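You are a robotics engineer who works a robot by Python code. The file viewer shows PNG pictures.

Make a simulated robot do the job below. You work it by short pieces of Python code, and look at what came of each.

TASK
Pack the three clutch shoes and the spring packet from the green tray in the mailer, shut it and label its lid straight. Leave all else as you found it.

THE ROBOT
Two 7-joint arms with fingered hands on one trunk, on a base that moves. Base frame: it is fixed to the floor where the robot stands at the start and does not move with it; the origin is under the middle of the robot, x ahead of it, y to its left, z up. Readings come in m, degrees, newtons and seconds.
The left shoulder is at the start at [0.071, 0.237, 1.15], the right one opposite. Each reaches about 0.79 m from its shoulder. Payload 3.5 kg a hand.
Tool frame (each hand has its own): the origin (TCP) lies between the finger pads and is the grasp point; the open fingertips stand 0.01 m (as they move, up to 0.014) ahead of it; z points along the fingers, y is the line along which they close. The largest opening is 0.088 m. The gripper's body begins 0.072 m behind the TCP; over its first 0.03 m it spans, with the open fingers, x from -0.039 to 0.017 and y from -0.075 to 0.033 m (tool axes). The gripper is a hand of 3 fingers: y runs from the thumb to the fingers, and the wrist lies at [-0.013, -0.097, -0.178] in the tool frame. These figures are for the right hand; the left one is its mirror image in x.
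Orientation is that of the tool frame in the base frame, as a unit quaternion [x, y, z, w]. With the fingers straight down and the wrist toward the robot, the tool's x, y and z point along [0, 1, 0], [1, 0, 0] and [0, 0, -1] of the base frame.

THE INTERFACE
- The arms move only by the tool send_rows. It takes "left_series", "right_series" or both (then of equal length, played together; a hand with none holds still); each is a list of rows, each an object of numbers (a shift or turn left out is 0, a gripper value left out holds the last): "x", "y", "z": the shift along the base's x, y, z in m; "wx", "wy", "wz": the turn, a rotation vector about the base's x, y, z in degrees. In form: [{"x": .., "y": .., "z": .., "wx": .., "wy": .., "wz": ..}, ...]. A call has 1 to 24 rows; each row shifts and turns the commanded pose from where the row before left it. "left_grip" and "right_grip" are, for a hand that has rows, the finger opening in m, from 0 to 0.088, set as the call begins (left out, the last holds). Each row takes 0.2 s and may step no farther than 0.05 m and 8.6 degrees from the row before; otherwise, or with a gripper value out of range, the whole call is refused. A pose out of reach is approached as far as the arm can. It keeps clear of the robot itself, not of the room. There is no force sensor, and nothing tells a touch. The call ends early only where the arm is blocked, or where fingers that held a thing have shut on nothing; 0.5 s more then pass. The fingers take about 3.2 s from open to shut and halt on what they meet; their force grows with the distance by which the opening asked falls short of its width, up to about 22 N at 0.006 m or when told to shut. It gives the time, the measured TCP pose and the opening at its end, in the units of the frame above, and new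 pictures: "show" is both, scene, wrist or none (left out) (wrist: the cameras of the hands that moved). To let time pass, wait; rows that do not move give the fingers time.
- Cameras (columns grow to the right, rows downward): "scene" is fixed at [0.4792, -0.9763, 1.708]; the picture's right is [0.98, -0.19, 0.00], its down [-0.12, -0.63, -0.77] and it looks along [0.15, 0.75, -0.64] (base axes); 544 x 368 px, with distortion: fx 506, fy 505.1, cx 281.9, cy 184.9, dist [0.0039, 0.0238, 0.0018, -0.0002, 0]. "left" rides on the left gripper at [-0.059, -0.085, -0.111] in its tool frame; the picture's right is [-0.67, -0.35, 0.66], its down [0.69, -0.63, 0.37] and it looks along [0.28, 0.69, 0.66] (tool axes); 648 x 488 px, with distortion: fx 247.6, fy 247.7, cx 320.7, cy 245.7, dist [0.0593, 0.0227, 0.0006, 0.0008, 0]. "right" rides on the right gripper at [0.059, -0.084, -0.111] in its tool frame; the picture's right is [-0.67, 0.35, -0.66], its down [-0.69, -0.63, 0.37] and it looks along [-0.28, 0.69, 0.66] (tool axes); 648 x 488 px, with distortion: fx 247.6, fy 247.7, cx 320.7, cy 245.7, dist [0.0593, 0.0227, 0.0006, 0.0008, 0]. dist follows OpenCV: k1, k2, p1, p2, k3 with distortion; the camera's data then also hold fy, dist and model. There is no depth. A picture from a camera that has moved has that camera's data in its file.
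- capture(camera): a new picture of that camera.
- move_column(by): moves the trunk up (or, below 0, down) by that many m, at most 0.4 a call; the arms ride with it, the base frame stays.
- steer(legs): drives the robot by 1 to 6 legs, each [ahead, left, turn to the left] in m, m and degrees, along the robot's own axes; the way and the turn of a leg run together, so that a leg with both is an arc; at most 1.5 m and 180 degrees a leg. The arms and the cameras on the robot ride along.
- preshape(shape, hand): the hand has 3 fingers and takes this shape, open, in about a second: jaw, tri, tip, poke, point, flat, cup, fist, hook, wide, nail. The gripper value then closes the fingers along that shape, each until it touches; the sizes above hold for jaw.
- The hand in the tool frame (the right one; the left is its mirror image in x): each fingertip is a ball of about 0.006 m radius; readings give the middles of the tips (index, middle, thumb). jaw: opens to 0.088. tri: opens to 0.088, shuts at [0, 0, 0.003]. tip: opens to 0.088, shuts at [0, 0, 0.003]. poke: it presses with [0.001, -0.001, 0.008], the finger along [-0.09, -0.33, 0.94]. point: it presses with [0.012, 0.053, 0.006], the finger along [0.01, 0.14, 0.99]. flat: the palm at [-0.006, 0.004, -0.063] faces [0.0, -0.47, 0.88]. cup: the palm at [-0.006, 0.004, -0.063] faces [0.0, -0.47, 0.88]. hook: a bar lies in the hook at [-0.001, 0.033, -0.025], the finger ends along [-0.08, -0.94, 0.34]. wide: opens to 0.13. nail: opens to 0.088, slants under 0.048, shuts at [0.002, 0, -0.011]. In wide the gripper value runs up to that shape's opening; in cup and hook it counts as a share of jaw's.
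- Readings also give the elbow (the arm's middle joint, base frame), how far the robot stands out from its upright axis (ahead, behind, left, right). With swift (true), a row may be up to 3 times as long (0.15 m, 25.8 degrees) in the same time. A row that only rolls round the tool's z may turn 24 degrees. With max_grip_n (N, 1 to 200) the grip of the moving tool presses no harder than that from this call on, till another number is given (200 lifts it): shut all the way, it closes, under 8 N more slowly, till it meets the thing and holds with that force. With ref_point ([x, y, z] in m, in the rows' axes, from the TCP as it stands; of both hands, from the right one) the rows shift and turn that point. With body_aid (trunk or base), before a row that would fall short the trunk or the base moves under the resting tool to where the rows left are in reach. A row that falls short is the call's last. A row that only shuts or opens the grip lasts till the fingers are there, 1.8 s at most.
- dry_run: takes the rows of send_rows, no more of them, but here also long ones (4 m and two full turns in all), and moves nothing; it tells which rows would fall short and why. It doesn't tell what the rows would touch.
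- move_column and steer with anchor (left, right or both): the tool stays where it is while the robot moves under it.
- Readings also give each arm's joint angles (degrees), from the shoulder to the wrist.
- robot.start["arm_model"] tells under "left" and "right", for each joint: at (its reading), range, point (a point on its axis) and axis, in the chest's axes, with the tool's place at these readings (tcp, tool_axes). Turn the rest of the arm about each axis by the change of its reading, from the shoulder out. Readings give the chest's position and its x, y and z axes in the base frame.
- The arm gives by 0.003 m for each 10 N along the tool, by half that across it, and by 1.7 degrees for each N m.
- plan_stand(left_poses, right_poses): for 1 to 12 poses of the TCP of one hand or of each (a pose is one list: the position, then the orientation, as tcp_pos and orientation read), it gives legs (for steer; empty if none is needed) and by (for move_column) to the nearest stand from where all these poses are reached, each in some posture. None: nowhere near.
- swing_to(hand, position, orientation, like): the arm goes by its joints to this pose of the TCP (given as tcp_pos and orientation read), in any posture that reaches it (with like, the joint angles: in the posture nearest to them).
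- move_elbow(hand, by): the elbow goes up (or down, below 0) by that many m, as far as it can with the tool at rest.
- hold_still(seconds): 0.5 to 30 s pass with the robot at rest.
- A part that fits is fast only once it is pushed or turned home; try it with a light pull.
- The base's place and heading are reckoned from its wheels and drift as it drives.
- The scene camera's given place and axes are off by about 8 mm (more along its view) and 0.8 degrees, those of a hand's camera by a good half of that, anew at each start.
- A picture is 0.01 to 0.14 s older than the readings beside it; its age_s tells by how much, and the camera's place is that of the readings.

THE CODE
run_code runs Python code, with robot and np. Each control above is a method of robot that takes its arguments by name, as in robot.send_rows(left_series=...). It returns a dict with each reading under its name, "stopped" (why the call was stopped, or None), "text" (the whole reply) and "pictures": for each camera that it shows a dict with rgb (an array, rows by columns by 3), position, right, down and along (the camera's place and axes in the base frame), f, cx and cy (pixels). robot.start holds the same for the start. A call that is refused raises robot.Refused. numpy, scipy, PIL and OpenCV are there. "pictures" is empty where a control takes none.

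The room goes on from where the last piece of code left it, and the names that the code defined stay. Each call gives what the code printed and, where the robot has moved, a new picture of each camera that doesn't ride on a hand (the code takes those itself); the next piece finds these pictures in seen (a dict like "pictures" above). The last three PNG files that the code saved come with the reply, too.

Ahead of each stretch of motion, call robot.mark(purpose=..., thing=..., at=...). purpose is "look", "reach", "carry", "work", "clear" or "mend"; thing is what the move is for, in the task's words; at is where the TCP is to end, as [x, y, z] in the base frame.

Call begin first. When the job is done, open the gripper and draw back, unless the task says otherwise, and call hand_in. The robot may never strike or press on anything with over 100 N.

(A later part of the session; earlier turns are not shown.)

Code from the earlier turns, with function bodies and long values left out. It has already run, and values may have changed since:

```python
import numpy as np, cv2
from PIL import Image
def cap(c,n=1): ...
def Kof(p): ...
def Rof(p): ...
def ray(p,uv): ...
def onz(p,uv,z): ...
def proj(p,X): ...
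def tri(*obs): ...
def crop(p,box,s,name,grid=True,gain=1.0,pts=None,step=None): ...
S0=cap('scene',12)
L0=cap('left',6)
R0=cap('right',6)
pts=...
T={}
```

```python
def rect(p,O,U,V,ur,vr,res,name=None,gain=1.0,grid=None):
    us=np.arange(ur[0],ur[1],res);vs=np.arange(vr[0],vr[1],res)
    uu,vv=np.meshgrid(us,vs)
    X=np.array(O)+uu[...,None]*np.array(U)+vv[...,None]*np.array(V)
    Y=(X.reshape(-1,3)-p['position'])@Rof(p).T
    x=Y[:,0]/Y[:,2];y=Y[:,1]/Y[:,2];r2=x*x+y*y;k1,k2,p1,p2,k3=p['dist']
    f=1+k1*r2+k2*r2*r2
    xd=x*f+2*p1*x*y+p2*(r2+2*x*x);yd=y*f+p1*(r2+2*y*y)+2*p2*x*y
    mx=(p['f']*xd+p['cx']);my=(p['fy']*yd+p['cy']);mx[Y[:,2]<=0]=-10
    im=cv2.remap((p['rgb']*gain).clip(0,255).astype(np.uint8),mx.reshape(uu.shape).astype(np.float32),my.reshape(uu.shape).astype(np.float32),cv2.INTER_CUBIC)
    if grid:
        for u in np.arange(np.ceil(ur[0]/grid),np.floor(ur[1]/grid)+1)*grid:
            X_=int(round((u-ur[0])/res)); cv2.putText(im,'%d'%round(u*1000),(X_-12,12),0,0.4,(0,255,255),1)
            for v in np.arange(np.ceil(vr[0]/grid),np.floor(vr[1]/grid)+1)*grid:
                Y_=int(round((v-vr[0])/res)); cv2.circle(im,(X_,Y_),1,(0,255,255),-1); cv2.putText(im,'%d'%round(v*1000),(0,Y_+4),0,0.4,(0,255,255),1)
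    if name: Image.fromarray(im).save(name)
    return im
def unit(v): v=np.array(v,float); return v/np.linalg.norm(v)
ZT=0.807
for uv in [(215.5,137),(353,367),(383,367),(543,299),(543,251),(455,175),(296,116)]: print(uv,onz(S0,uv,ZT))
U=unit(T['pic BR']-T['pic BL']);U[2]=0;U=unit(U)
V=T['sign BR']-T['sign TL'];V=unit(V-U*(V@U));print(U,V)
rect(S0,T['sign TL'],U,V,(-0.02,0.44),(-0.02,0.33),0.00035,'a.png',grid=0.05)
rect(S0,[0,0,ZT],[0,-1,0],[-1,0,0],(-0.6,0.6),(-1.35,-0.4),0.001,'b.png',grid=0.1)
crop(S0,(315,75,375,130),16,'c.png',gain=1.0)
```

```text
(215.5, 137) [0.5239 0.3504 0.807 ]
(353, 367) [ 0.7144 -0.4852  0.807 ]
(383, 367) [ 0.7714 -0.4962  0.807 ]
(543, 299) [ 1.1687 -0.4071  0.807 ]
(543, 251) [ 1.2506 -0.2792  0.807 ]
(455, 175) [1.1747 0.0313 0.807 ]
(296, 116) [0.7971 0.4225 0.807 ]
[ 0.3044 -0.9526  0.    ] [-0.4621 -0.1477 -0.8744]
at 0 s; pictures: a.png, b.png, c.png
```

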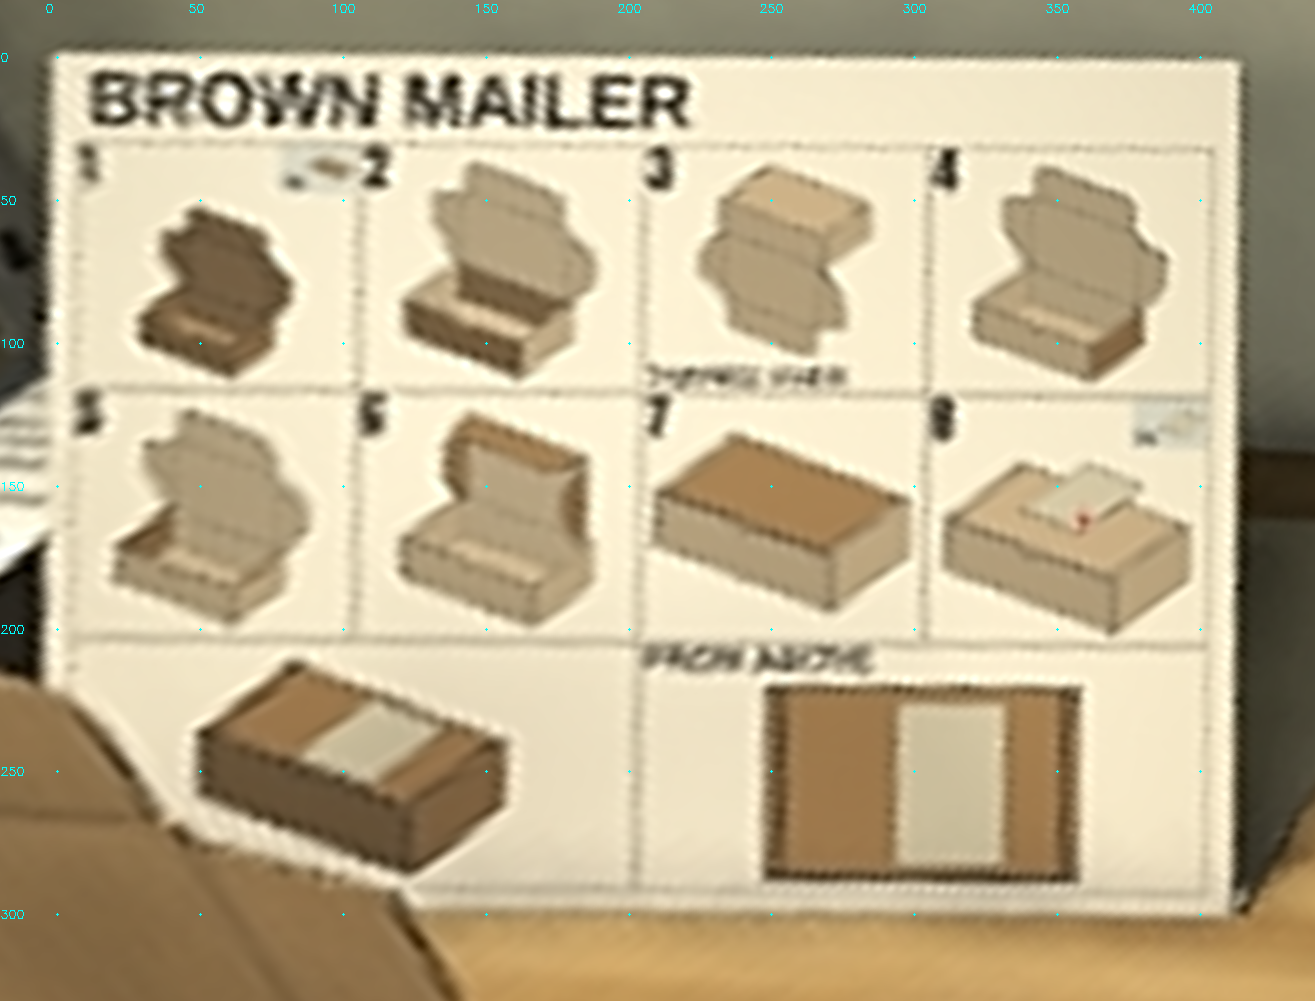

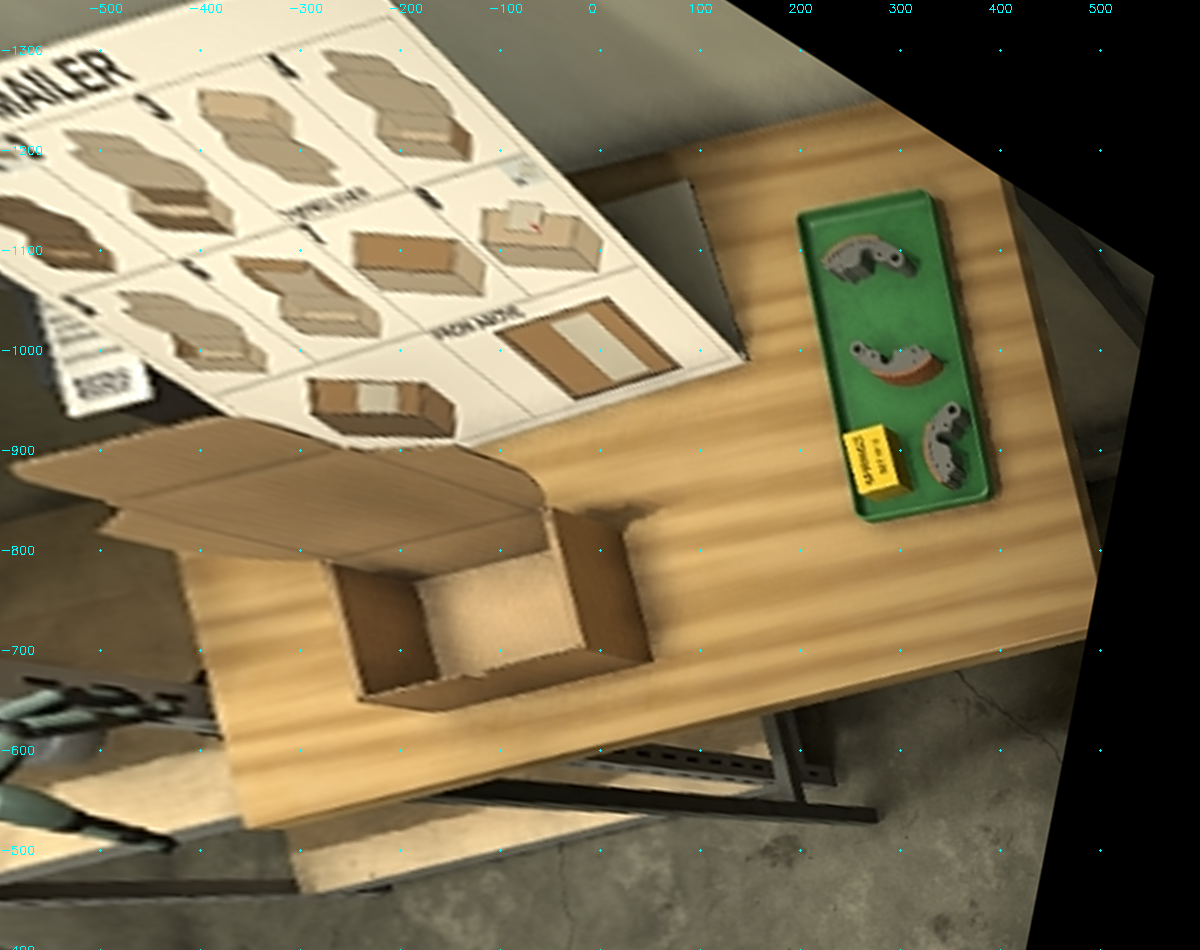

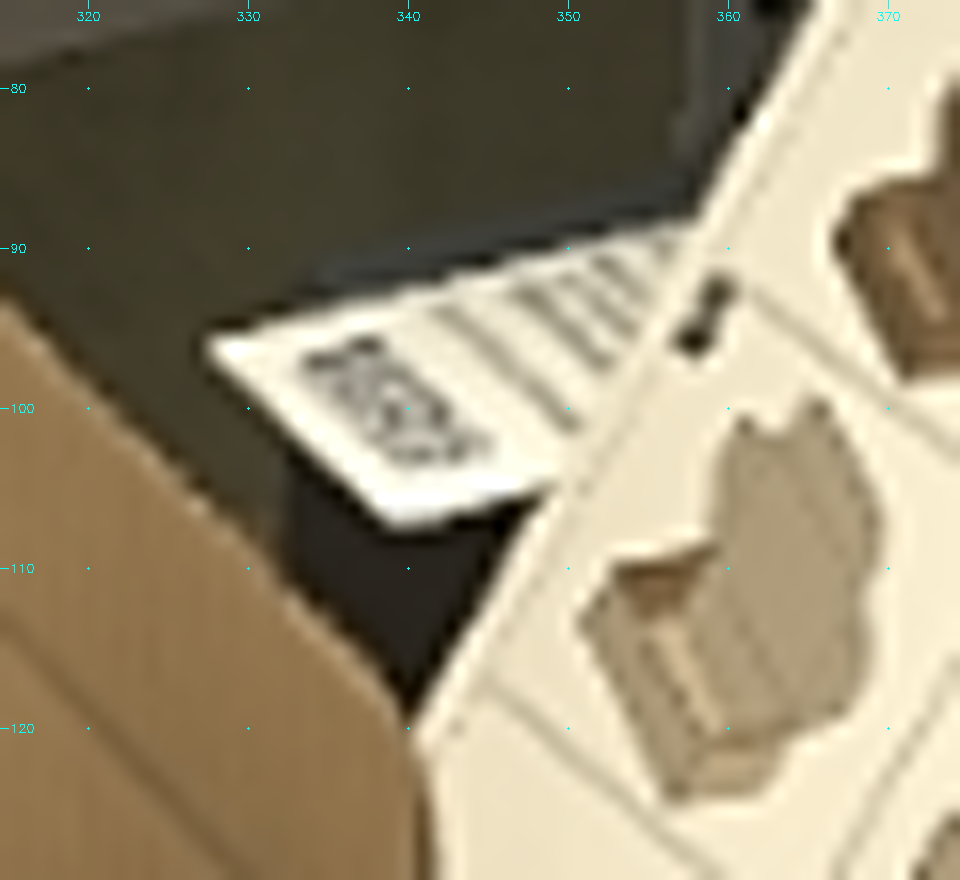

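```python
from scipy.spatial.transform import Rotation as Rot
from scipy.optimize import least_squares
TH=np.radians(13.0)
A=np.array([np.cos(TH),np.sin(TH),0]);B=np.array([-np.sin(TH),np.cos(TH),0]);Z=np.array([0,0,1.])
def ab(X): X=np.array(X); return np.array([X@A,X@B,X[2]])
def W(a,b,z): return a*A+b*B+z*Z
print('table leg foot',ab(onz(S0,(246,296),0)),'shelf foot',ab(onz(S0,(260,278),0)))
print('base front',[onz(S0,uv,z) for uv,z in [((150,330),0.25),((150,330),0.3),((157,350),0.15)]])
for uv in [(90,420),(220,297),(300,400),(180,482),(260,375)]: print('sack',onz(R0,uv,0.25),ab(onz(R0,uv,0.25)))
for uv in [(310,400),(360,385),(450,420)]: print('red sack',ab(onz(R0,uv,0.25)))
for k in T: print(k,ab(T[k]))
rect(S0,[0,0,0.829],-B,-A,(0.40,0.62),(-1.08,-0.72),0.0003,'a.png',grid=0.02)
Image.fromarray((S0['rgb']*1.8).clip(0,255).astype(np.uint8)).resize((1632,1104),Image.BICUBIC).save('b.png')
print(robot.start['text'])
```

```text
table leg foot [0.6462 0.2078 0.    ] shelf foot [0.7354 0.2729 0.    ]
base front [array([0.2343, 0.0765, 0.25  ]), array([0.2427, 0.0403, 0.3   ]), array([0.2418, 0.0626, 0.15  ])]
sack [ 0.2662 -0.3893  0.25  ] [ 0.1718 -0.4392  0.25  ]
sack [ 0.6453 -0.4335  0.25  ] [ 0.5313 -0.5676  0.25  ]
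sack [ 0.5364 -0.9041  0.25  ] [ 0.3193 -1.0016  0.25  ]
sack [ 0.2426 -0.652   0.25  ] [ 0.0898 -0.6898  0.25  ]
sack [ 0.5229 -0.7117  0.25  ] [ 0.3494 -0.8111  0.25  ]
red sack [ 0.3298 -1.048   0.25  ]
red sack [ 0.4501 -1.3182  0.25  ]
red sack [ 0.4882 -2.0891  0.25  ]
box FR bottom [ 0.6612 -0.2063  0.8057]
box FR top [ 0.6581 -0.2052  0.8692]
box FL top [0.6578 0.0087 0.8723]
box FL bottom [0.659  0.0102 0.8104]
box BR top [ 0.7925 -0.2063  0.8697]
box BR bottom [ 0.7933 -0.2066  0.8066]
box BL top [0.7869 0.0065 0.8775]
box BL in bottom [ 0.7854 -0.0006  0.8151]
lid R top [ 0.7887 -0.1918  1.0004]
dust R tip [ 0.7925 -0.2471  0.9734]
notch [ 0.6565 -0.097   0.8642]
sign TL [1.0385 0.0546 1.0735]
sign BR [ 0.927  -0.3701  0.8103]
pkt far left [ 0.8209 -0.461   0.8312]
pkt near left [ 0.7617 -0.4611  0.8305]
pkt near right [ 0.7616 -0.5018  0.8309]
pkt far right [ 0.8201 -0.5017  0.8332]
table FL [0.5939 0.2314 0.8026]
pic BR [ 0.9266 -0.3152  0.8218]
pic TR [ 0.9604 -0.3131  0.8797]
pic BL [ 0.9177 -0.2073  0.8233]
red [ 0.9886 -0.3118  0.9309]
clock: 0.0
left_tcp_pos: [0.5554, 0.0777, 1.0373]
left_orientation: [0.707, 0.707, 0.0, -0.001]
left_opening: 0.0878
left_shape: jaw
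left_fingertips: [[-0.0054, 0.0497, 0.0018], [0.0086, 0.0502, 0.0033], [-0.0004, -0.05, 0.0001]]
left_joint angles: [62.2, -11.9, 6.2, 101.6, 44.5, -152.4, 69.5]
left_elbow: [0.2974, 0.1273, 0.9834]
right_tcp_pos: [0.3567, -0.3541, 1.0222]
right_orientation: [0.707, 0.707, -0.001, -0.001]
right_opening: 0.0874
right_shape: jaw
right_fingertips: [[0.0051, 0.0491, 0.0022], [-0.0094, 0.0496, 0.0029], [0.0, -0.0499, 0.0012]]
right_joint angles: [-12.4, 82.9, 37.3, 141.3, 102.1, -94.2, 73.1]
right_elbow: [0.0412, -0.5448, 1.1185]
trunk travel left (down, up): [-0.224, 0.231]
robot x, y, heading: [0.0002, -0.0019, 0.2]
stands out: [0.619, 0.255, 0.315, 0.612]
chest position: [0.0149, -0.002, 1.1463]
chest axes: [[0.9896, 0.0002, -0.1435], [0.0, 1.0, 0.0017], [0.1435, -0.0017, 0.9896]]
at 0 s; pictures: a.png, b.png
```

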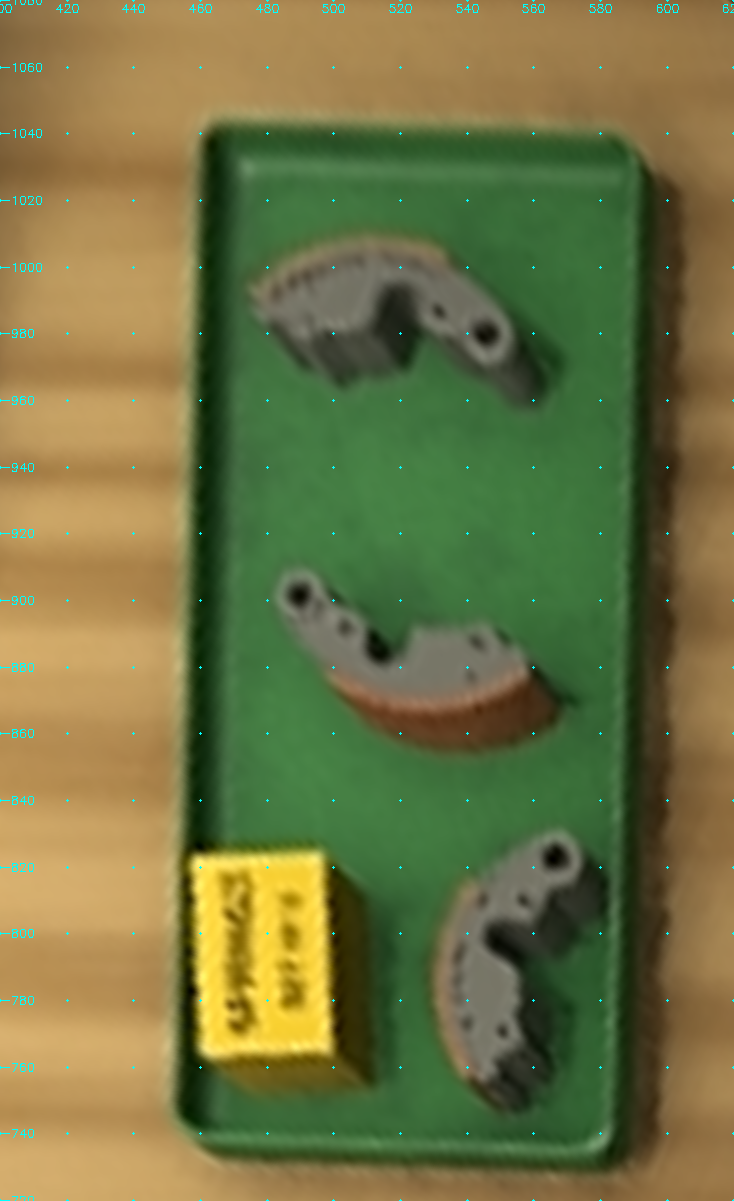

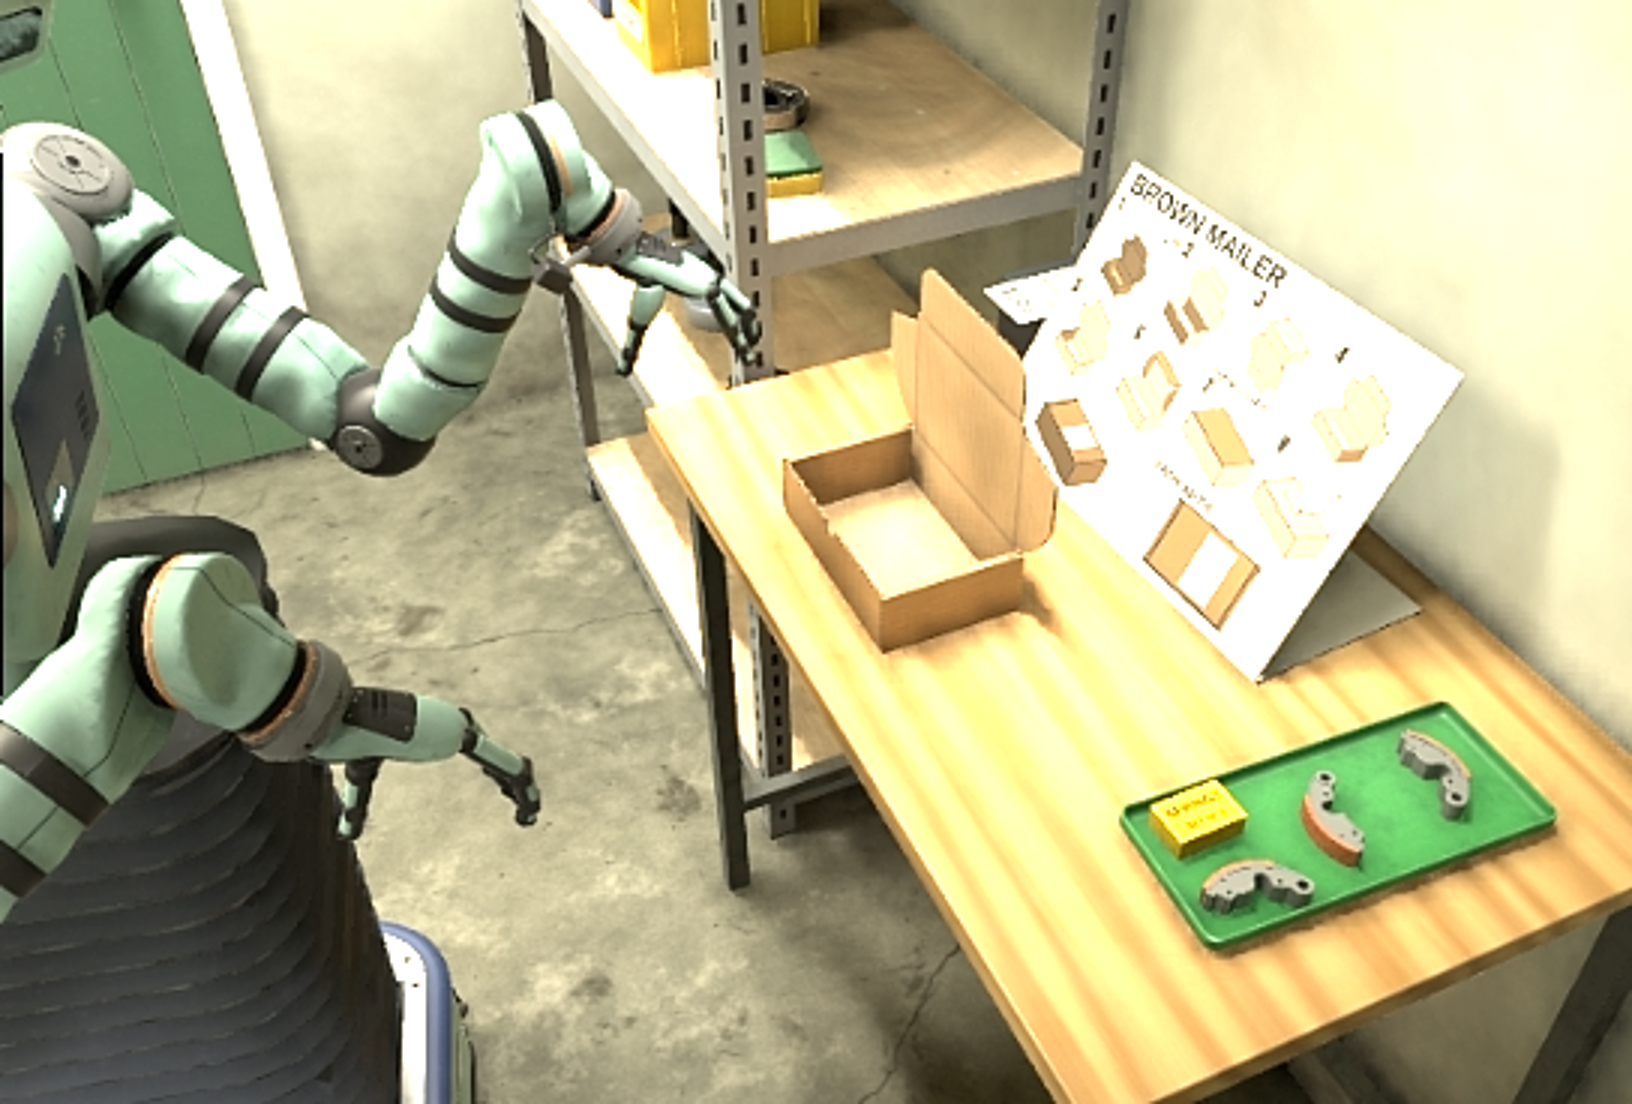

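```python
AM=robot.start['arm_model']
def fk(h,q,full=False):
    m=AM[h];R=np.eye(3);t=np.zeros(3);ps=[]
    for i in range(7):
        p=np.array(m['point'][i]);ax=unit(m['axis'][i]);ps.append(R@p+t)
        Ri=cv2.Rodrigues(ax*np.radians(q[i]-m['at'][i]))[0]
        t=t+R@(p-Ri@p);R=R@Ri
    P_=R@np.array(m['tcp'])+t;Rt=R@np.array(m['tool_axes']).T
    return (P_,Rt,ps) if full else (P_,Rt)
def ik(h,P_,Rt,cp,cR,q0,w=0.0005):
    Pc=cR.T@(P_-cp);Rc=cR.T@Rt;rg=np.array(AM[h]['range']);q0=np.clip(q0,rg[:,0]+2.1,rg[:,1]-2.1)
    def f(q):
        p,R=fk(h,q);return np.r_[(p-Pc),0.2*cv2.Rodrigues(R@Rc.T)[0].ravel(),w*np.radians(q-q0)]
    s=least_squares(f,q0,bounds=(rg[:,0]+2,rg[:,1]-2),max_nfev=60,x_scale=50)
    return s.x,np.linalg.norm(s.fun[:6]),cp+cR@fk(h,s.x,True)[2][3]
RT=np.array([A,B,Z]).T
R_DOWN=np.array([[0,1,0],[1,0,0],[0,0,-1.]]).T
def ori(yaw=0,pitch=0,roll=0):
    # table frame: pitch>0 swings the fingers forward, roll>0 swings them to the left, then yaw
    return RT@Rot.from_euler('z',yaw,degrees=True).as_matrix()@Rot.from_euler('x',roll,degrees=True).as_matrix()@Rot.from_euler('y',-pitch,degrees=True).as_matrix()@R_DOWN
def pose(p,R): return list(map(float,p))+list(map(float,Rot.from_matrix(R).as_quat()))
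for z in (0.12,0.25):
    print([ab(onz(R0,uv,z))[:2].round(3) for uv in [(90,420),(100,370),(130,340),(165,315),(190,298),(220,297)]])
rp=[pose(W(0.995,-0.505,0.822),ori(0,0)),pose(W(0.72,-0.06,0.822),ori(0,0))]
lp=[pose(W(0.92,0.13,0.9),ori(0,60)),pose(W(0.8,0.05,0.95),ori(0,30))]
print(robot.plan_stand(left_poses=lp,right_poses=rp)['text'])
cp0=np.array(robot.start['chest position']);cR0=np.array(robot.start['chest axes']).T
for a0 in (0.28,0.32,0.35):
  for dz in (0,-0.05):
    cp=W(a0,-0.14,dz)+RT@cp0;cR=RT@cR0
    for P_,R_ in [(W(0.995,-0.505,0.822),ori(0,0)),(W(0.995,-0.505,0.822),ori(0,15)),(W(0.72,-0.06,0.822),ori(0,0)),(W(0.72,-0.06,0.822),ori(80,0)),(W(0.72,-0.06,0.92),ori(0,0)),(W(0.78,-0.545,0.822),ori(90,0))]:
        q,e,el=ik('right',P_,R_,cp,cR,np.array([40,30,0,90,60,-130,70.]))
        print(a0,dz,ab(P_),q.round(0),round(e,4),ab(el).round(2))
```

```text
[array([ 0.168, -0.452]), array([ 0.267, -0.401]), array([ 0.351, -0.418]), array([ 0.448, -0.462]), array([ 0.531, -0.503]), array([ 0.58, -0.6 ])]
[array([ 0.172, -0.439]), array([ 0.258, -0.394]), array([ 0.332, -0.409]), array([ 0.416, -0.448]), array([ 0.488, -0.483]), array([ 0.531, -0.568])]
legs: [[0.3, -0.075, 0.0], [0.0, 0.0, 30.0]]
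by: -0.2
0.28 0 [ 0.995 -0.505  0.822] [ 66.  30.  -7.  27.  51. -59.   6.] 0.0 [ 0.62 -0.47  1.04]
0.28 0 [ 0.995 -0.505  0.822] [ 50.  29.   1.  50.  43. -50.   7.] 0.0 [ 0.57 -0.48  0.97]
0.28 0 [ 0.72  -0.06   0.822] [  52.    5.  -57.   96.   46. -123.  113.] 0.0 [ 0.56 -0.34  0.93]
0.28 0 [ 0.72  -0.06   0.822] [ 43.   4. -32.  90.  72. -98.   2.] 0.0 [ 0.53 -0.36  0.91]
0.28 0 [ 0.72 -0.06  0.92] [  53.   -4.  -43.  102.   59. -149.  117.] 0.0 [ 0.55 -0.3   0.94]
0.28 0 [ 0.78  -0.545  0.822] [  42.   34.   21.   59.  117. -150.  -37.] 0.0 [ 0.53 -0.53  0.96]
0.28 -0.05 [ 0.995 -0.505  0.822] [ 65.  31.  -1.  38.  50. -71.  13.] 0.0 [ 0.61 -0.48  0.99]
0.28 -0.05 [ 0.995 -0.505  0.822] [ 51.  31.   1.  58.  45. -60.  13.] 0.0 [ 0.57 -0.49  0.93]
0.28 -0.05 [ 0.72  -0.06   0.822] [  49.   -1.  -47.  100.   48. -135.  110.] 0.0 [ 0.54 -0.32  0.87]
0.28 -0.05 [ 0.72  -0.06   0.822] [  47.    2.  -28.   95.   78. -109.   10.] 0.0 [ 0.54 -0.35  0.87]
0.28 -0.05 [ 0.72 -0.06  0.92] [  68.    4.  -47.  104.   90. -162.  142.] 0.0 [ 0.61 -0.32  0.95]
0.28 -0.05 [ 0.78  -0.545  0.822] [  43.   38.   19.   65.  133. -161.  -20.] 0.0 [ 0.53 -0.54  0.92]
0.32 0 [ 0.995 -0.505  0.822] [ 51.  32.  -2.  54.  51. -73.  18.] 0.0 [ 0.61 -0.5   0.98]
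0.32 0 [ 0.995 -0.505  0.822] [ 40.  30.  -0.  67.  43. -57.  16.] 0.0 [ 0.57 -0.51  0.94]
0.32 0 [ 0.72  -0.06   0.822] [  42.    0.  -55.  102.   40. -130.  112.] 0.0001 [ 0.55 -0.33  0.9 ]
0.32 0 [ 0.72  -0.06   0.822] [ 44.  13. -44. 100.  74. -91.  12.] 0.0 [ 0.58 -0.4   0.91]
0.32 0 [ 0.72 -0.06  0.92] [  60.    4.  -54.  109.   84. -162.  147.] 0.0 [ 0.63 -0.33  0.97]
0.32 0 [ 0.78  -0.545  0.822] [  33.   33.   24.   73.  130. -161.  -23.] 0.0 [ 0.53 -0.53  0.93]
0.32 -0.05 [ 0.995 -0.505  0.822] [ 53.  33.  -0.  60.  54. -83.  23.] 0.0 [ 0.62 -0.5   0.94]
0.32 -0.05 [ 0.995 -0.505  0.822] [ 42.  33.   0.  73.  47. -66.  21.] 0.0 [ 0.58 -0.52  0.9 ]
0.32 -0.05 [ 0.72  -0.06   0.822] [  46.   -2.  -51.  106.   53. -145.  120.] 0.0 [ 0.57 -0.32  0.86]
0.32 -0.05 [ 0.72  -0.06   0.822] [  43.    4.  -33.  104.   78. -111.   17.] 0.0 [ 0.57 -0.36  0.85]
0.32 -0.05 [ 0.72 -0.06  0.92] [  84.   15.  -63.  111.  101. -147.  156.] 0.0 [ 0.69 -0.35  1.03]
0.32 -0.05 [ 0.78  -0.545  0.822] [  34.   41.   17.   77.  141. -158.  -16.] 0.0 [ 0.53 -0.57  0.91]
0.35 0 [ 0.995 -0.505  0.822] [ 44.  33.  -2.  67.  52. -78.  24.] 0.0 [ 0.61 -0.51  0.96]
0.35 0 [ 0.995 -0.505  0.822] [ 34.  31.   1.  77.  44. -61.  19.] 0.0 [ 0.57 -0.52  0.92]
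0.35 0 [ 0.72  -0.06   0.822] [  36.   -2.  -56.  106.   38. -135.  113.] 0.0 [ 0.55 -0.33  0.88]
0.35 0 [ 0.72  -0.06   0.822] [  35.    6.  -39.  105.   70. -102.   12.] 0.0 [ 0.56 -0.37  0.88]
0.35 0 [ 0.72 -0.06  0.92] [  75.   12.  -68.  114.   96. -153.  162.] 0.0 [ 0.7  -0.34  1.03]
0.35 0 [ 0.78  -0.545  0.822] [  27.   35.   22.   81.  135. -159.  -21.] 0.0 [ 0.53 -0.55  0.92]
0.35 -0.05 [ 0.995 -0.505  0.822] [ 46.  34.   1.  72.  56. -88.  28.] 0.0 [ 0.62 -0.52  0.92]
0.35 -0.05 [ 0.995 -0.505  0.822] [ 37.  29.   8.  83.  45. -73.  20.] 0.0 [ 0.58 -0.5   0.88]
0.35 -0.05 [ 0.72  -0.06   0.822] [  42.   -3.  -54.  111.   56. -153.  126.] 0.0 [ 0.58 -0.31  0.85]
0.35 -0.05 [ 0.72  -0.06   0.822] [  44.    9.  -40.  110.   78. -106.   24.] 0.0 [ 0.6  -0.38  0.86]
0.35 -0.05 [ 0.72 -0.06  0.92] [  91.   17.  -70.  116.  105. -143.  164.] 0.0 [ 0.72 -0.34  1.07]
0.35 -0.05 [ 0.78  -0.545  0.822] [  27.   43.   18.   85.  144. -156.  -15.] 0.0 [ 0.53 -0.58  0.9 ]
at 0 s; pictures: scene
```

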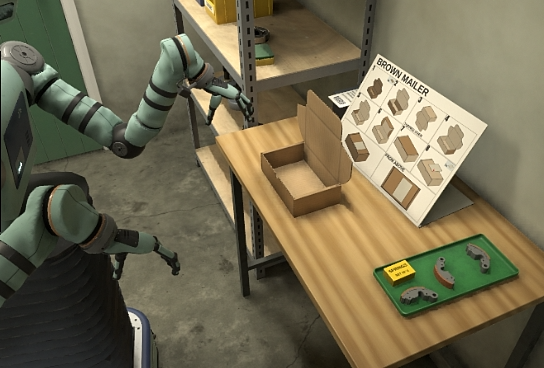

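```python
from scipy.interpolate import PchipInterpolator
from scipy.spatial.transform import Slerp
ST=dict(robot.start)
def upd(r):
    ST.update({k:v for k,v in r.items() if k!='pictures'}); return r
def cur(h): return np.array(ST[h+'_tcp_pos'],float),Rot.from_quat(ST[h+'_orientation']).as_matrix()
def rdeg(R1,R0): return Rot.from_matrix(R1@R0.T).as_rotvec(degrees=True)
def torows(poses):
    rows=[]
    for (p0,Ra),(p1,Rb) in zip(poses[:-1],poses[1:]):
        d=p1-p0;w=rdeg(Rb,Ra);rows.append(dict(x=float(d[0]),y=float(d[1]),z=float(d[2]),wx=float(w[0]),wy=float(w[1]),wz=float(w[2])))
    return rows
def path(start,wps,v=0.04,wv=7.5,n=None,ease=True):
    ps=[start]+[(np.array(w[0],float),w[1]) for w in wps];ts=[0]
    for i,w in enumerate(wps):
        vi=w[2] if len(w)>2 else v
        ts.append(ts[-1]+max(np.linalg.norm(ps[i+1][0]-ps[i][0])/vi,np.linalg.norm(rdeg(ps[i+1][1],ps[i][1]))/wv,1e-3))
    sp=PchipInterpolator(ts,np.array([ab(p) for p,R in ps]));sl=Slerp(ts,Rot.from_matrix([R for p,R in ps]))
    N=n or int(np.ceil(ts[-1]+(1 if ease else 0)))
    while True:
        wts=np.ones(N)
        if ease and N>2: wts[0]=wts[-1]=0.5
        t=np.r_[0,np.cumsum(wts)]/wts.sum()*ts[-1];t=np.clip(t,0,ts[-1])
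        out=[(W(*sp(x)),sl(x).as_matrix()) for x in t]
        ok=all(np.linalg.norm(b[0]-a[0])<0.0495 and np.linalg.norm(rdeg(b[1],a[1]))<8.5 for a,b in zip(out[:-1],out[1:]))
        if ok or n: return out
        N+=1
def report():
    for h in ('left','right'):
        p,R=cur(h);e=Rot.from_matrix(RT.T@R@R_DOWN.T).as_euler('ZXY',degrees=True)
        print(h,ab(p),'yaw,pitch,roll',np.array([e[0],-e[2],e[1]]).round(1),'open',ST[h+'_opening'],ST[h+'_joint angles'],'elbow',ab(ST[h+'_elbow']).round(3))
    print('stopped',ST['stopped'],'t',ST['clock'])
def go(left=None,right=None,dry=False,raw=False,starts=None,v=0.04,wv=7.5,quiet=False,**kw):
    hs={h:w for h,w in (('left',left),('right',right)) if w is not None}
    s={h:(starts[h] if starts and h in starts else cur(h)) for h in hs}
    if raw: P_={h:[s[h]]+list(w) for h,w in hs.items()}
    else:
        N=max(len(path(s[h],w,v,wv))-1 for h,w in hs.items())
        P_={h:path(s[h],w,v,wv,n=N) for h,w in hs.items()}
    rows={h:torows(p) for h,p in P_.items()};N=len(list(rows.values())[0])
    if dry:
        if N>24:
            idx=np.linspace(0,N,25).round().astype(int);rows={h:torows([p[i] for i in idx]) for h,p in P_.items()}
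        r=robot.dry_run(**{h+'_series':x for h,x in rows.items()});print(N,'rows;',r['text']);return P_
    k=int(np.ceil(N/24));m=int(np.ceil(N/k))
    for i in range(0,N,m):
        r=upd(robot.send_rows(**{h+'_series':x[i:i+m] for h,x in rows.items()},**kw))
        if r['stopped']: break
    if not quiet or r['stopped']: report()
    return r
def grip(h,g,**kw):
    r=upd(robot.send_rows(**{h+'_series':[dict(x=0)],h+'_grip':g},**kw));print('opening',r[h+'_opening'],r[h+'_fingertips'],r['stopped']);return r
def mark(p,t,at): robot.mark(purpose=p,thing=t,at=[float(x) for x in at])
for p,pit in [((0.41,0.24,0.98),0),((0.42,0.24,0.98),15),((0.42,0.24,0.96),30)]:
    go(left=[(np.array(p),RT.T@ori(0,pit))],dry=True)
    print(ik('left',np.array(p),RT.T@ori(0,pit),cp0,cR0,np.array(ST['left_joint angles'])))
```

```text
7 rows; every row is in reach
left fingertips at the last pose, as now bent (base frame): [[0.458, 0.236, 0.98], [0.459, 0.25, 0.979], [0.359, 0.241, 0.98]]
(array([  39.028 ,  -21.    ,   23.6078,  142.    ,   47.7818, -162.    ,
         41.1641]), np.float64(0.018820211131640865), array([0.2063, 0.1209, 0.9046]))
7 rows; left hand would fall short: row 6, 7 (row 6: joint 4 at its end (1 is at the shoulder); short by 0.005 m and 0.0 degrees; another posture of the arm reaches the last pose; with body_aid the robot looks for a place from which the rows are in reach)
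left fingertips at the last pose, as now bent (base frame): [[0.466, 0.236, 0.992], [0.467, 0.25, 0.992], [0.37, 0.241, 0.968]]
(array([  26.0208,   31.9303,    0.0968,  142.    ,   73.7279, -134.7844,
         79.8773]), np.float64(0.020724216572802125), array([0.1824, 0.3865, 0.9078]))
7 rows; left hand would fall short: row 6, 7 (row 6: joint 4 at its end (1 is at the shoulder); short by 0.035 m and 5.0 degrees; the last pose is in reach with the trunk moved by 0.05 m; with body_aid the robot looks for a place from which the rows are in reach)
left fingertips at the last pose, as now bent (base frame): [[0.462, 0.236, 0.984], [0.463, 0.25, 0.984], [0.375, 0.241, 0.936]]
(array([  8.3089,  22.415 ,   0.0977, 142.    ,  35.8327, -89.0666,
        45.3225]), np.float64(0.03784594892879743), array([0.0875, 0.353 , 0.8629]))
at 0 s; pictures: scene
```

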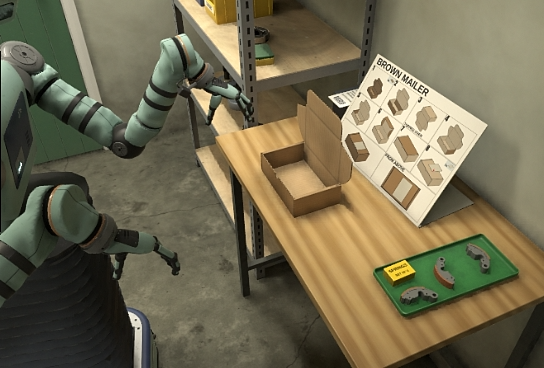

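```python
MNT={}
for h,p in (('left',L0),('right',R0)):
    P_,R_=cur(h);MNT[h]=(R_.T@(p['position']-P_),Rof(p)@R_)
print(MNT)
def vcam(h,P_,R_):
    p=dict(L0 if h=='left' else R0);p['position']=P_+R_@MNT[h][0];M=MNT[h][1]@R_.T;p['right'],p['down'],p['along']=M;return p
bx=[W(0.66,-0.206,0.87),W(0.66,0.008,0.87),W(0.79,-0.206,0.87),W(0.79,0.008,0.87),W(0.72,-0.1,0.81),W(0.79,-0.2,1.055),W(0.93,0.13,0.9)]
for yaw in (-20,-35,-45):
  for pr in [(0.42,0.24,0.99),(0.39,0.22,0.99)]:
    print(yaw,pr,proj(vcam('left',W(pr[0]+0.295,pr[1]-0.1,pr[2]),ori(yaw,0)),bx).round(0).tolist())
    go(left=[(np.array(pr),RT.T@ori(yaw,0))],dry=True)
    print(ik('left',np.array(pr),RT.T@ori(yaw,0),cp0,cR0,np.array(ST['left_joint angles'])))
```

```text
{'left': (array([-0.0603, -0.0845, -0.111 ]), array([[-0.67  , -0.3491,  0.6551],
       [ 0.6853, -0.63  ,  0.3654],
       [ 0.2853,  0.6937,  0.6613]])), 'right': (array([ 0.0583, -0.0853, -0.1099]), array([[-0.6707,  0.3473, -0.6555],
       [-0.6846, -0.63  ,  0.3667],
       [-0.2856,  0.6946,  0.6603]]))}
-20 (0.42, 0.24, 0.99) [[971.0, -216.0], [583.0, 215.0], [543.0, -12.0], [416.0, 185.0], [565.0, 131.0], [585.0, -656.0], [285.0, 230.0]]
7 rows; every row is in reach
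left fingertips at the last pose, as now bent (base frame): [[0.463, 0.22, 0.99], [0.468, 0.233, 0.989], [0.371, 0.259, 0.991]]
(array([  41.2452,  -21.    ,   30.1534,  139.5736,   60.0949, -162.    ,
         27.196 ]), np.float64(0.04180223053574596), array([0.2143, 0.1216, 0.909 ]))
-20 (0.39, 0.22, 0.99) [[752.0, -81.0], [511.0, 227.0], [493.0, 23.0], [386.0, 195.0], [514.0, 149.0], [452.0, -375.0], [270.0, 235.0]]
7 rows; every row is in reach
left fingertips at the last pose, as now bent (base frame): [[0.433, 0.2, 0.99], [0.438, 0.213, 0.989], [0.341, 0.239, 0.991]]
(array([  34.9879,  -21.    ,   21.3775,  142.    ,   60.1292, -162.    ,
         32.7702]), np.float64(0.05116930546003363), array([0.1911, 0.1237, 0.895 ]))
-35 (0.42, 0.24, 0.99) [[610.0, -44.0], [524.0, 193.0], [438.0, 49.0], [384.0, 198.0], [488.0, 140.0], [361.0, -202.0], [267.0, 263.0]]
7 rows; every row is in reach
left fingertips at the last pose, as now bent (base frame): [[0.455, 0.209, 0.99], [0.464, 0.22, 0.989], [0.377, 0.27, 0.991]]
(array([  32.5484,   33.2399,   10.4908,  131.5735,  116.4241, -147.6994,
         63.3786]), np.float64(2.29261673129852e-06), array([0.2128, 0.391 , 0.9289]))
-35 (0.39, 0.22, 0.99) [[545.0, 8.0], [473.0, 215.0], [410.0, 73.0], [359.0, 212.0], [455.0, 159.0], [323.0, -124.0], [252.0, 272.0]]
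7 rows; every row is in reach
left fingertips at the last pose, as now bent (base frame): [[0.425, 0.189, 0.99], [0.434, 0.2, 0.989], [0.347, 0.25, 0.991]]
(array([  30.6515,   36.9095,    6.8425,  138.7906,  116.4163, -143.9286,
         69.1227]), np.float64(2.5122028548577338e-06), array([0.2026, 0.4071, 0.9341]))
-45 (0.42, 0.24, 0.99) [[509.0, 9.0], [490.0, 187.0], [392.0, 80.0], [365.0, 209.0], [449.0, 150.0], [303.0, -91.0], [258.0, 288.0]]
8 rows; every row is in reach
left fingertips at the last pose, as now bent (base frame): [[0.45, 0.203, 0.989], [0.46, 0.213, 0.988], [0.383, 0.277, 0.99]]
(array([  33.083 ,   33.7094,   11.6189,  128.2372,  121.7069, -146.2213,
         53.6855]), np.float64(2.2251255365050993e-06), array([0.2149, 0.393 , 0.9318]))
-45 (0.39, 0.22, 0.99) [[472.0, 45.0], [450.0, 212.0], [372.0, 100.0], [344.0, 225.0], [424.0, 169.0], [278.0, -43.0], [243.0, 299.0]]
8 rows; every row is in reach
left fingertips at the last pose, as now bent (base frame): [[0.42, 0.183, 0.989], [0.43, 0.192, 0.988], [0.353, 0.257, 0.99]]
(array([  30.9939,   35.6618,    8.9387,  135.6462,  122.1204, -143.9421,
         59.358 ]), np.float64(2.681616885223112e-06), array([0.2046, 0.4023, 0.9317]))
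at 0 s; pictures: scene
```

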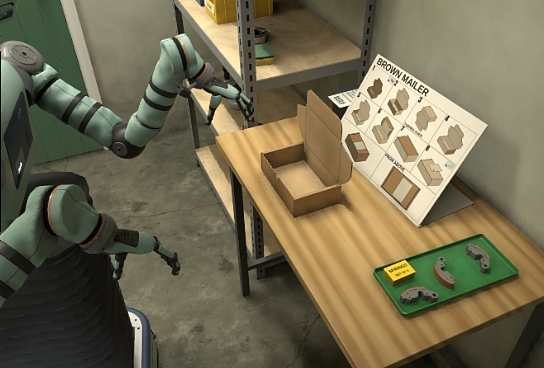

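```python
PICS={}
def snap(h,name,n=4):
    p=cap(h,n);PICS[name]=p;p['cam']=h
    if h!='scene': p['tcp']=cur(h);p['tips']=np.array(ST[h+'_fingertips'])
    return p
for p,h in ((L0,'left'),(R0,'right')): p['cam']=h;p['tcp']=cur(h);p['tips']=np.array(ST[h+'_fingertips'])
S0['cam']='scene'
mark('reach','mailer',(0.40,0.225,0.99))
go(left=[(np.array((0.40,0.225,0.99)),RT.T@ori(-35,0))],v=0.035)
L1=snap('left','L1');crop(L1,(0,0,648,488),2,'a.png',step=40)
print(ST['text'])
```

```text
left [0.4382 0.1296 0.9903] yaw,pitch,roll [-48.1  -0.1  -0.2] open 0.0878 [29.8, 58.7, -1.7, 137.1, 104.8, -109.7, 56.1] elbow [0.287 0.429 1.011]
right [ 0.2669 -0.4243  1.0217] yaw,pitch,roll [-13.   -0.2   0.2] open 0.0877 [-12.4, 82.9, 37.2, 141.0, 102.2, -94.1, 72.8] elbow [-0.082 -0.54   1.118]
stopped None t 3.7
clock: 3.7
left_tcp_pos: [0.3978, 0.2248, 0.9903]
left_orientation: [0.887, 0.461, -0.002, 0.0]
left_opening: 0.0878
left_shape: jaw
left_fingertips: [[-0.0054, 0.0497, 0.0018], [0.0086, 0.0502, 0.0033], [-0.0004, -0.05, 0.0001]]
left_joint angles: [29.8, 58.7, -1.7, 137.1, 104.8, -109.7, 56.1]
left_elbow: [0.1828, 0.4824, 1.0107]
right_tcp_pos: [0.3555, -0.3534, 1.0217]
right_orientation: [0.707, 0.707, 0.0, -0.002]
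right_opening: 0.0877
right_shape: jaw
right_fingertips: [[0.0051, 0.0491, 0.0022], [-0.0094, 0.0496, 0.0029], [0.0, -0.0499, 0.0012]]
right_joint angles: [-12.4, 82.9, 37.2, 141.0, 102.2, -94.1, 72.8]
right_elbow: [0.0412, -0.5448, 1.1185]
left joints allow a turn about the tool's z of: [90.0, -30.0]
trunk travel left (down, up): [-0.224, 0.231]
robot x, y, heading: [0.0002, -0.0019, 0.2]
stands out: [0.46, 0.255, 0.56, 0.61]
chest position: [0.0142, -0.0009, 1.147]
chest axes: [[0.9898, 0.0001, -0.1426], [-0.0001, 1.0, 0.0003], [0.1426, -0.0002, 0.9898]]
at 4 s; pictures: scene, a.png
```

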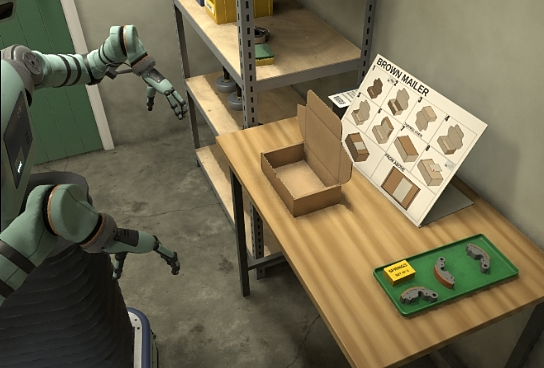

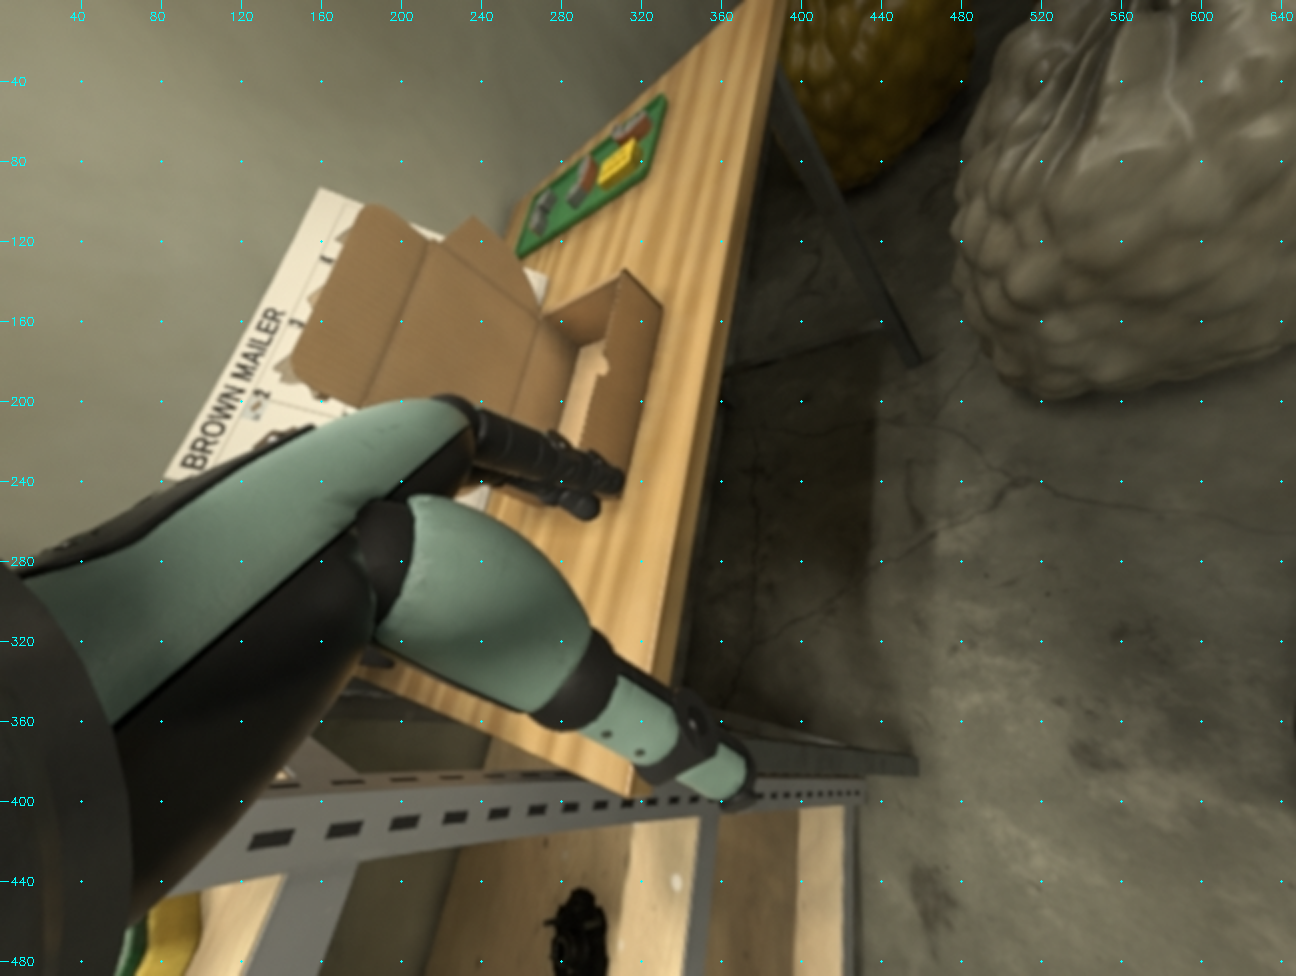

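```python
for z in (0.05,0.15,0.25,0.35):
    print(z,[ab(onz(L1,uv,z))[:2].round(3) for uv in [(476,120),(490,170),(525,200),(580,190),(640,175)]])
for z in (0.12,0.18,0.24): print(z,[onz(S0,uv,z)[:2].round(3) for uv in [(128,308),(140,310),(149,320),(152,345),(158,362)]])
print(ab(tri((S0,(246,296)),(L1,(458,383)))[0]),ab(tri((S0,(260,278)),(L1,(432,395)))[0]))
```

```text
0.05 [array([ 0.568, -0.923]), array([ 0.515, -0.626]), array([ 0.415, -0.456]), array([ 0.291, -0.459]), array([ 0.188, -0.474])]
0.15 [array([ 0.546, -0.82 ]), array([ 0.498, -0.552]), array([ 0.408, -0.398]), array([ 0.295, -0.401]), array([ 0.202, -0.415])]
0.25 [array([ 0.524, -0.718]), array([ 0.481, -0.478]), array([ 0.401, -0.34 ]), array([ 0.3  , -0.343]), array([ 0.216, -0.355])]
0.35 [array([ 0.503, -0.616]), array([ 0.464, -0.404]), array([ 0.393, -0.283]), array([ 0.304, -0.285]), array([ 0.231, -0.296])]
0.12 [array([0.13 , 0.285]), array([0.175, 0.267]), array([0.208, 0.215]), array([0.22 , 0.106]), array([0.241, 0.035])]
0.18 [array([0.143, 0.237]), array([0.186, 0.22 ]), array([0.219, 0.17 ]), array([0.23 , 0.065]), array([ 0.25 , -0.003])]
0.24 [array([0.157, 0.189]), array([0.198, 0.173]), array([0.229, 0.125]), array([0.24 , 0.024]), array([ 0.259, -0.041])]
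[ 0.6436  0.2094 -0.0034] [ 0.7308  0.2731 -0.0026]
at 4 s; pictures: none, as the robot has not moved
```

```python
tgt=W(0.297,-0.097,0)[:2]-np.array(ST['robot x, y, heading'][:2]);dth=13-ST['robot x, y, heading'][2]
an=np.radians(ST['robot x, y, heading'][2]+dth/2)
leg=[float(tgt@[np.cos(an),np.sin(an)]),float(tgt@[-np.sin(an),np.cos(an)]),float(dth)];print(leg)
mark('reach','clutch shoes in the green tray',W(0.653,-0.45,1.022))
upd(robot.steer(legs=[leg]));report();print(ST['text'])
L2=snap('left','L2');R2=snap('right','R2')
crop(L2,(0,0,648,488),2,'a.png',step=40);crop(R2,(0,0,648,488),2,'b.png',step=40)
```

```text
[0.3059812644475271, -0.06137881960855987, 12.8]
left [0.7011 0.13   0.9908] yaw,pitch,roll [-34.8  -0.   -0.3] open 0.0878 [29.8, 58.8, -1.7, 137.2, 104.8, -109.7, 56.2] elbow [0.483 0.389 1.011]
right [ 0.6612 -0.4466  1.0216] yaw,pitch,roll [ 0.2 -0.1  0.1] open 0.0877 [-12.4, 82.9, 37.3, 141.1, 102.2, -94.1, 72.9] elbow [ 0.351 -0.637  1.121]
stopped None t 6.4
clock: 6.4
left_tcp_pos: [0.6539, 0.2844, 0.9908]
left_orientation: [0.828, 0.561, -0.002, 0.001]
left_opening: 0.0878
left_shape: jaw
left_fingertips: [[-0.0054, 0.0497, 0.0018], [0.0086, 0.0502, 0.0033], [-0.0004, -0.05, 0.0001]]
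left_joint angles: [29.8, 58.8, -1.7, 137.2, 104.8, -109.7, 56.2]
left_elbow: [0.3827, 0.4877, 1.011]
right_tcp_pos: [0.7447, -0.2864, 1.0216]
right_orientation: [0.621, 0.784, 0.0, -0.001]
right_opening: 0.0877
right_shape: jaw
right_fingertips: [[0.0051, 0.0491, 0.0022], [-0.0094, 0.0496, 0.0029], [0.0, -0.0499, 0.0012]]
right_joint angles: [-12.4, 82.9, 37.3, 141.1, 102.2, -94.1, 72.9]
right_elbow: [0.4858, -0.5418, 1.1209]
trunk travel left (down, up): [-0.224, 0.231]
robot x, y, heading: [0.3154, -0.0212, 13.4]
stands out: [0.46, 0.262, 0.56, 0.61]
chest position: [0.3315, -0.0217, 1.1476]
chest axes: [[0.9633, 0.2272, -0.1429], [-0.2295, 0.9733, 0.0003], [0.1392, 0.0325, 0.9897]]
at 6 s; pictures: scene, a.png, b.png
```

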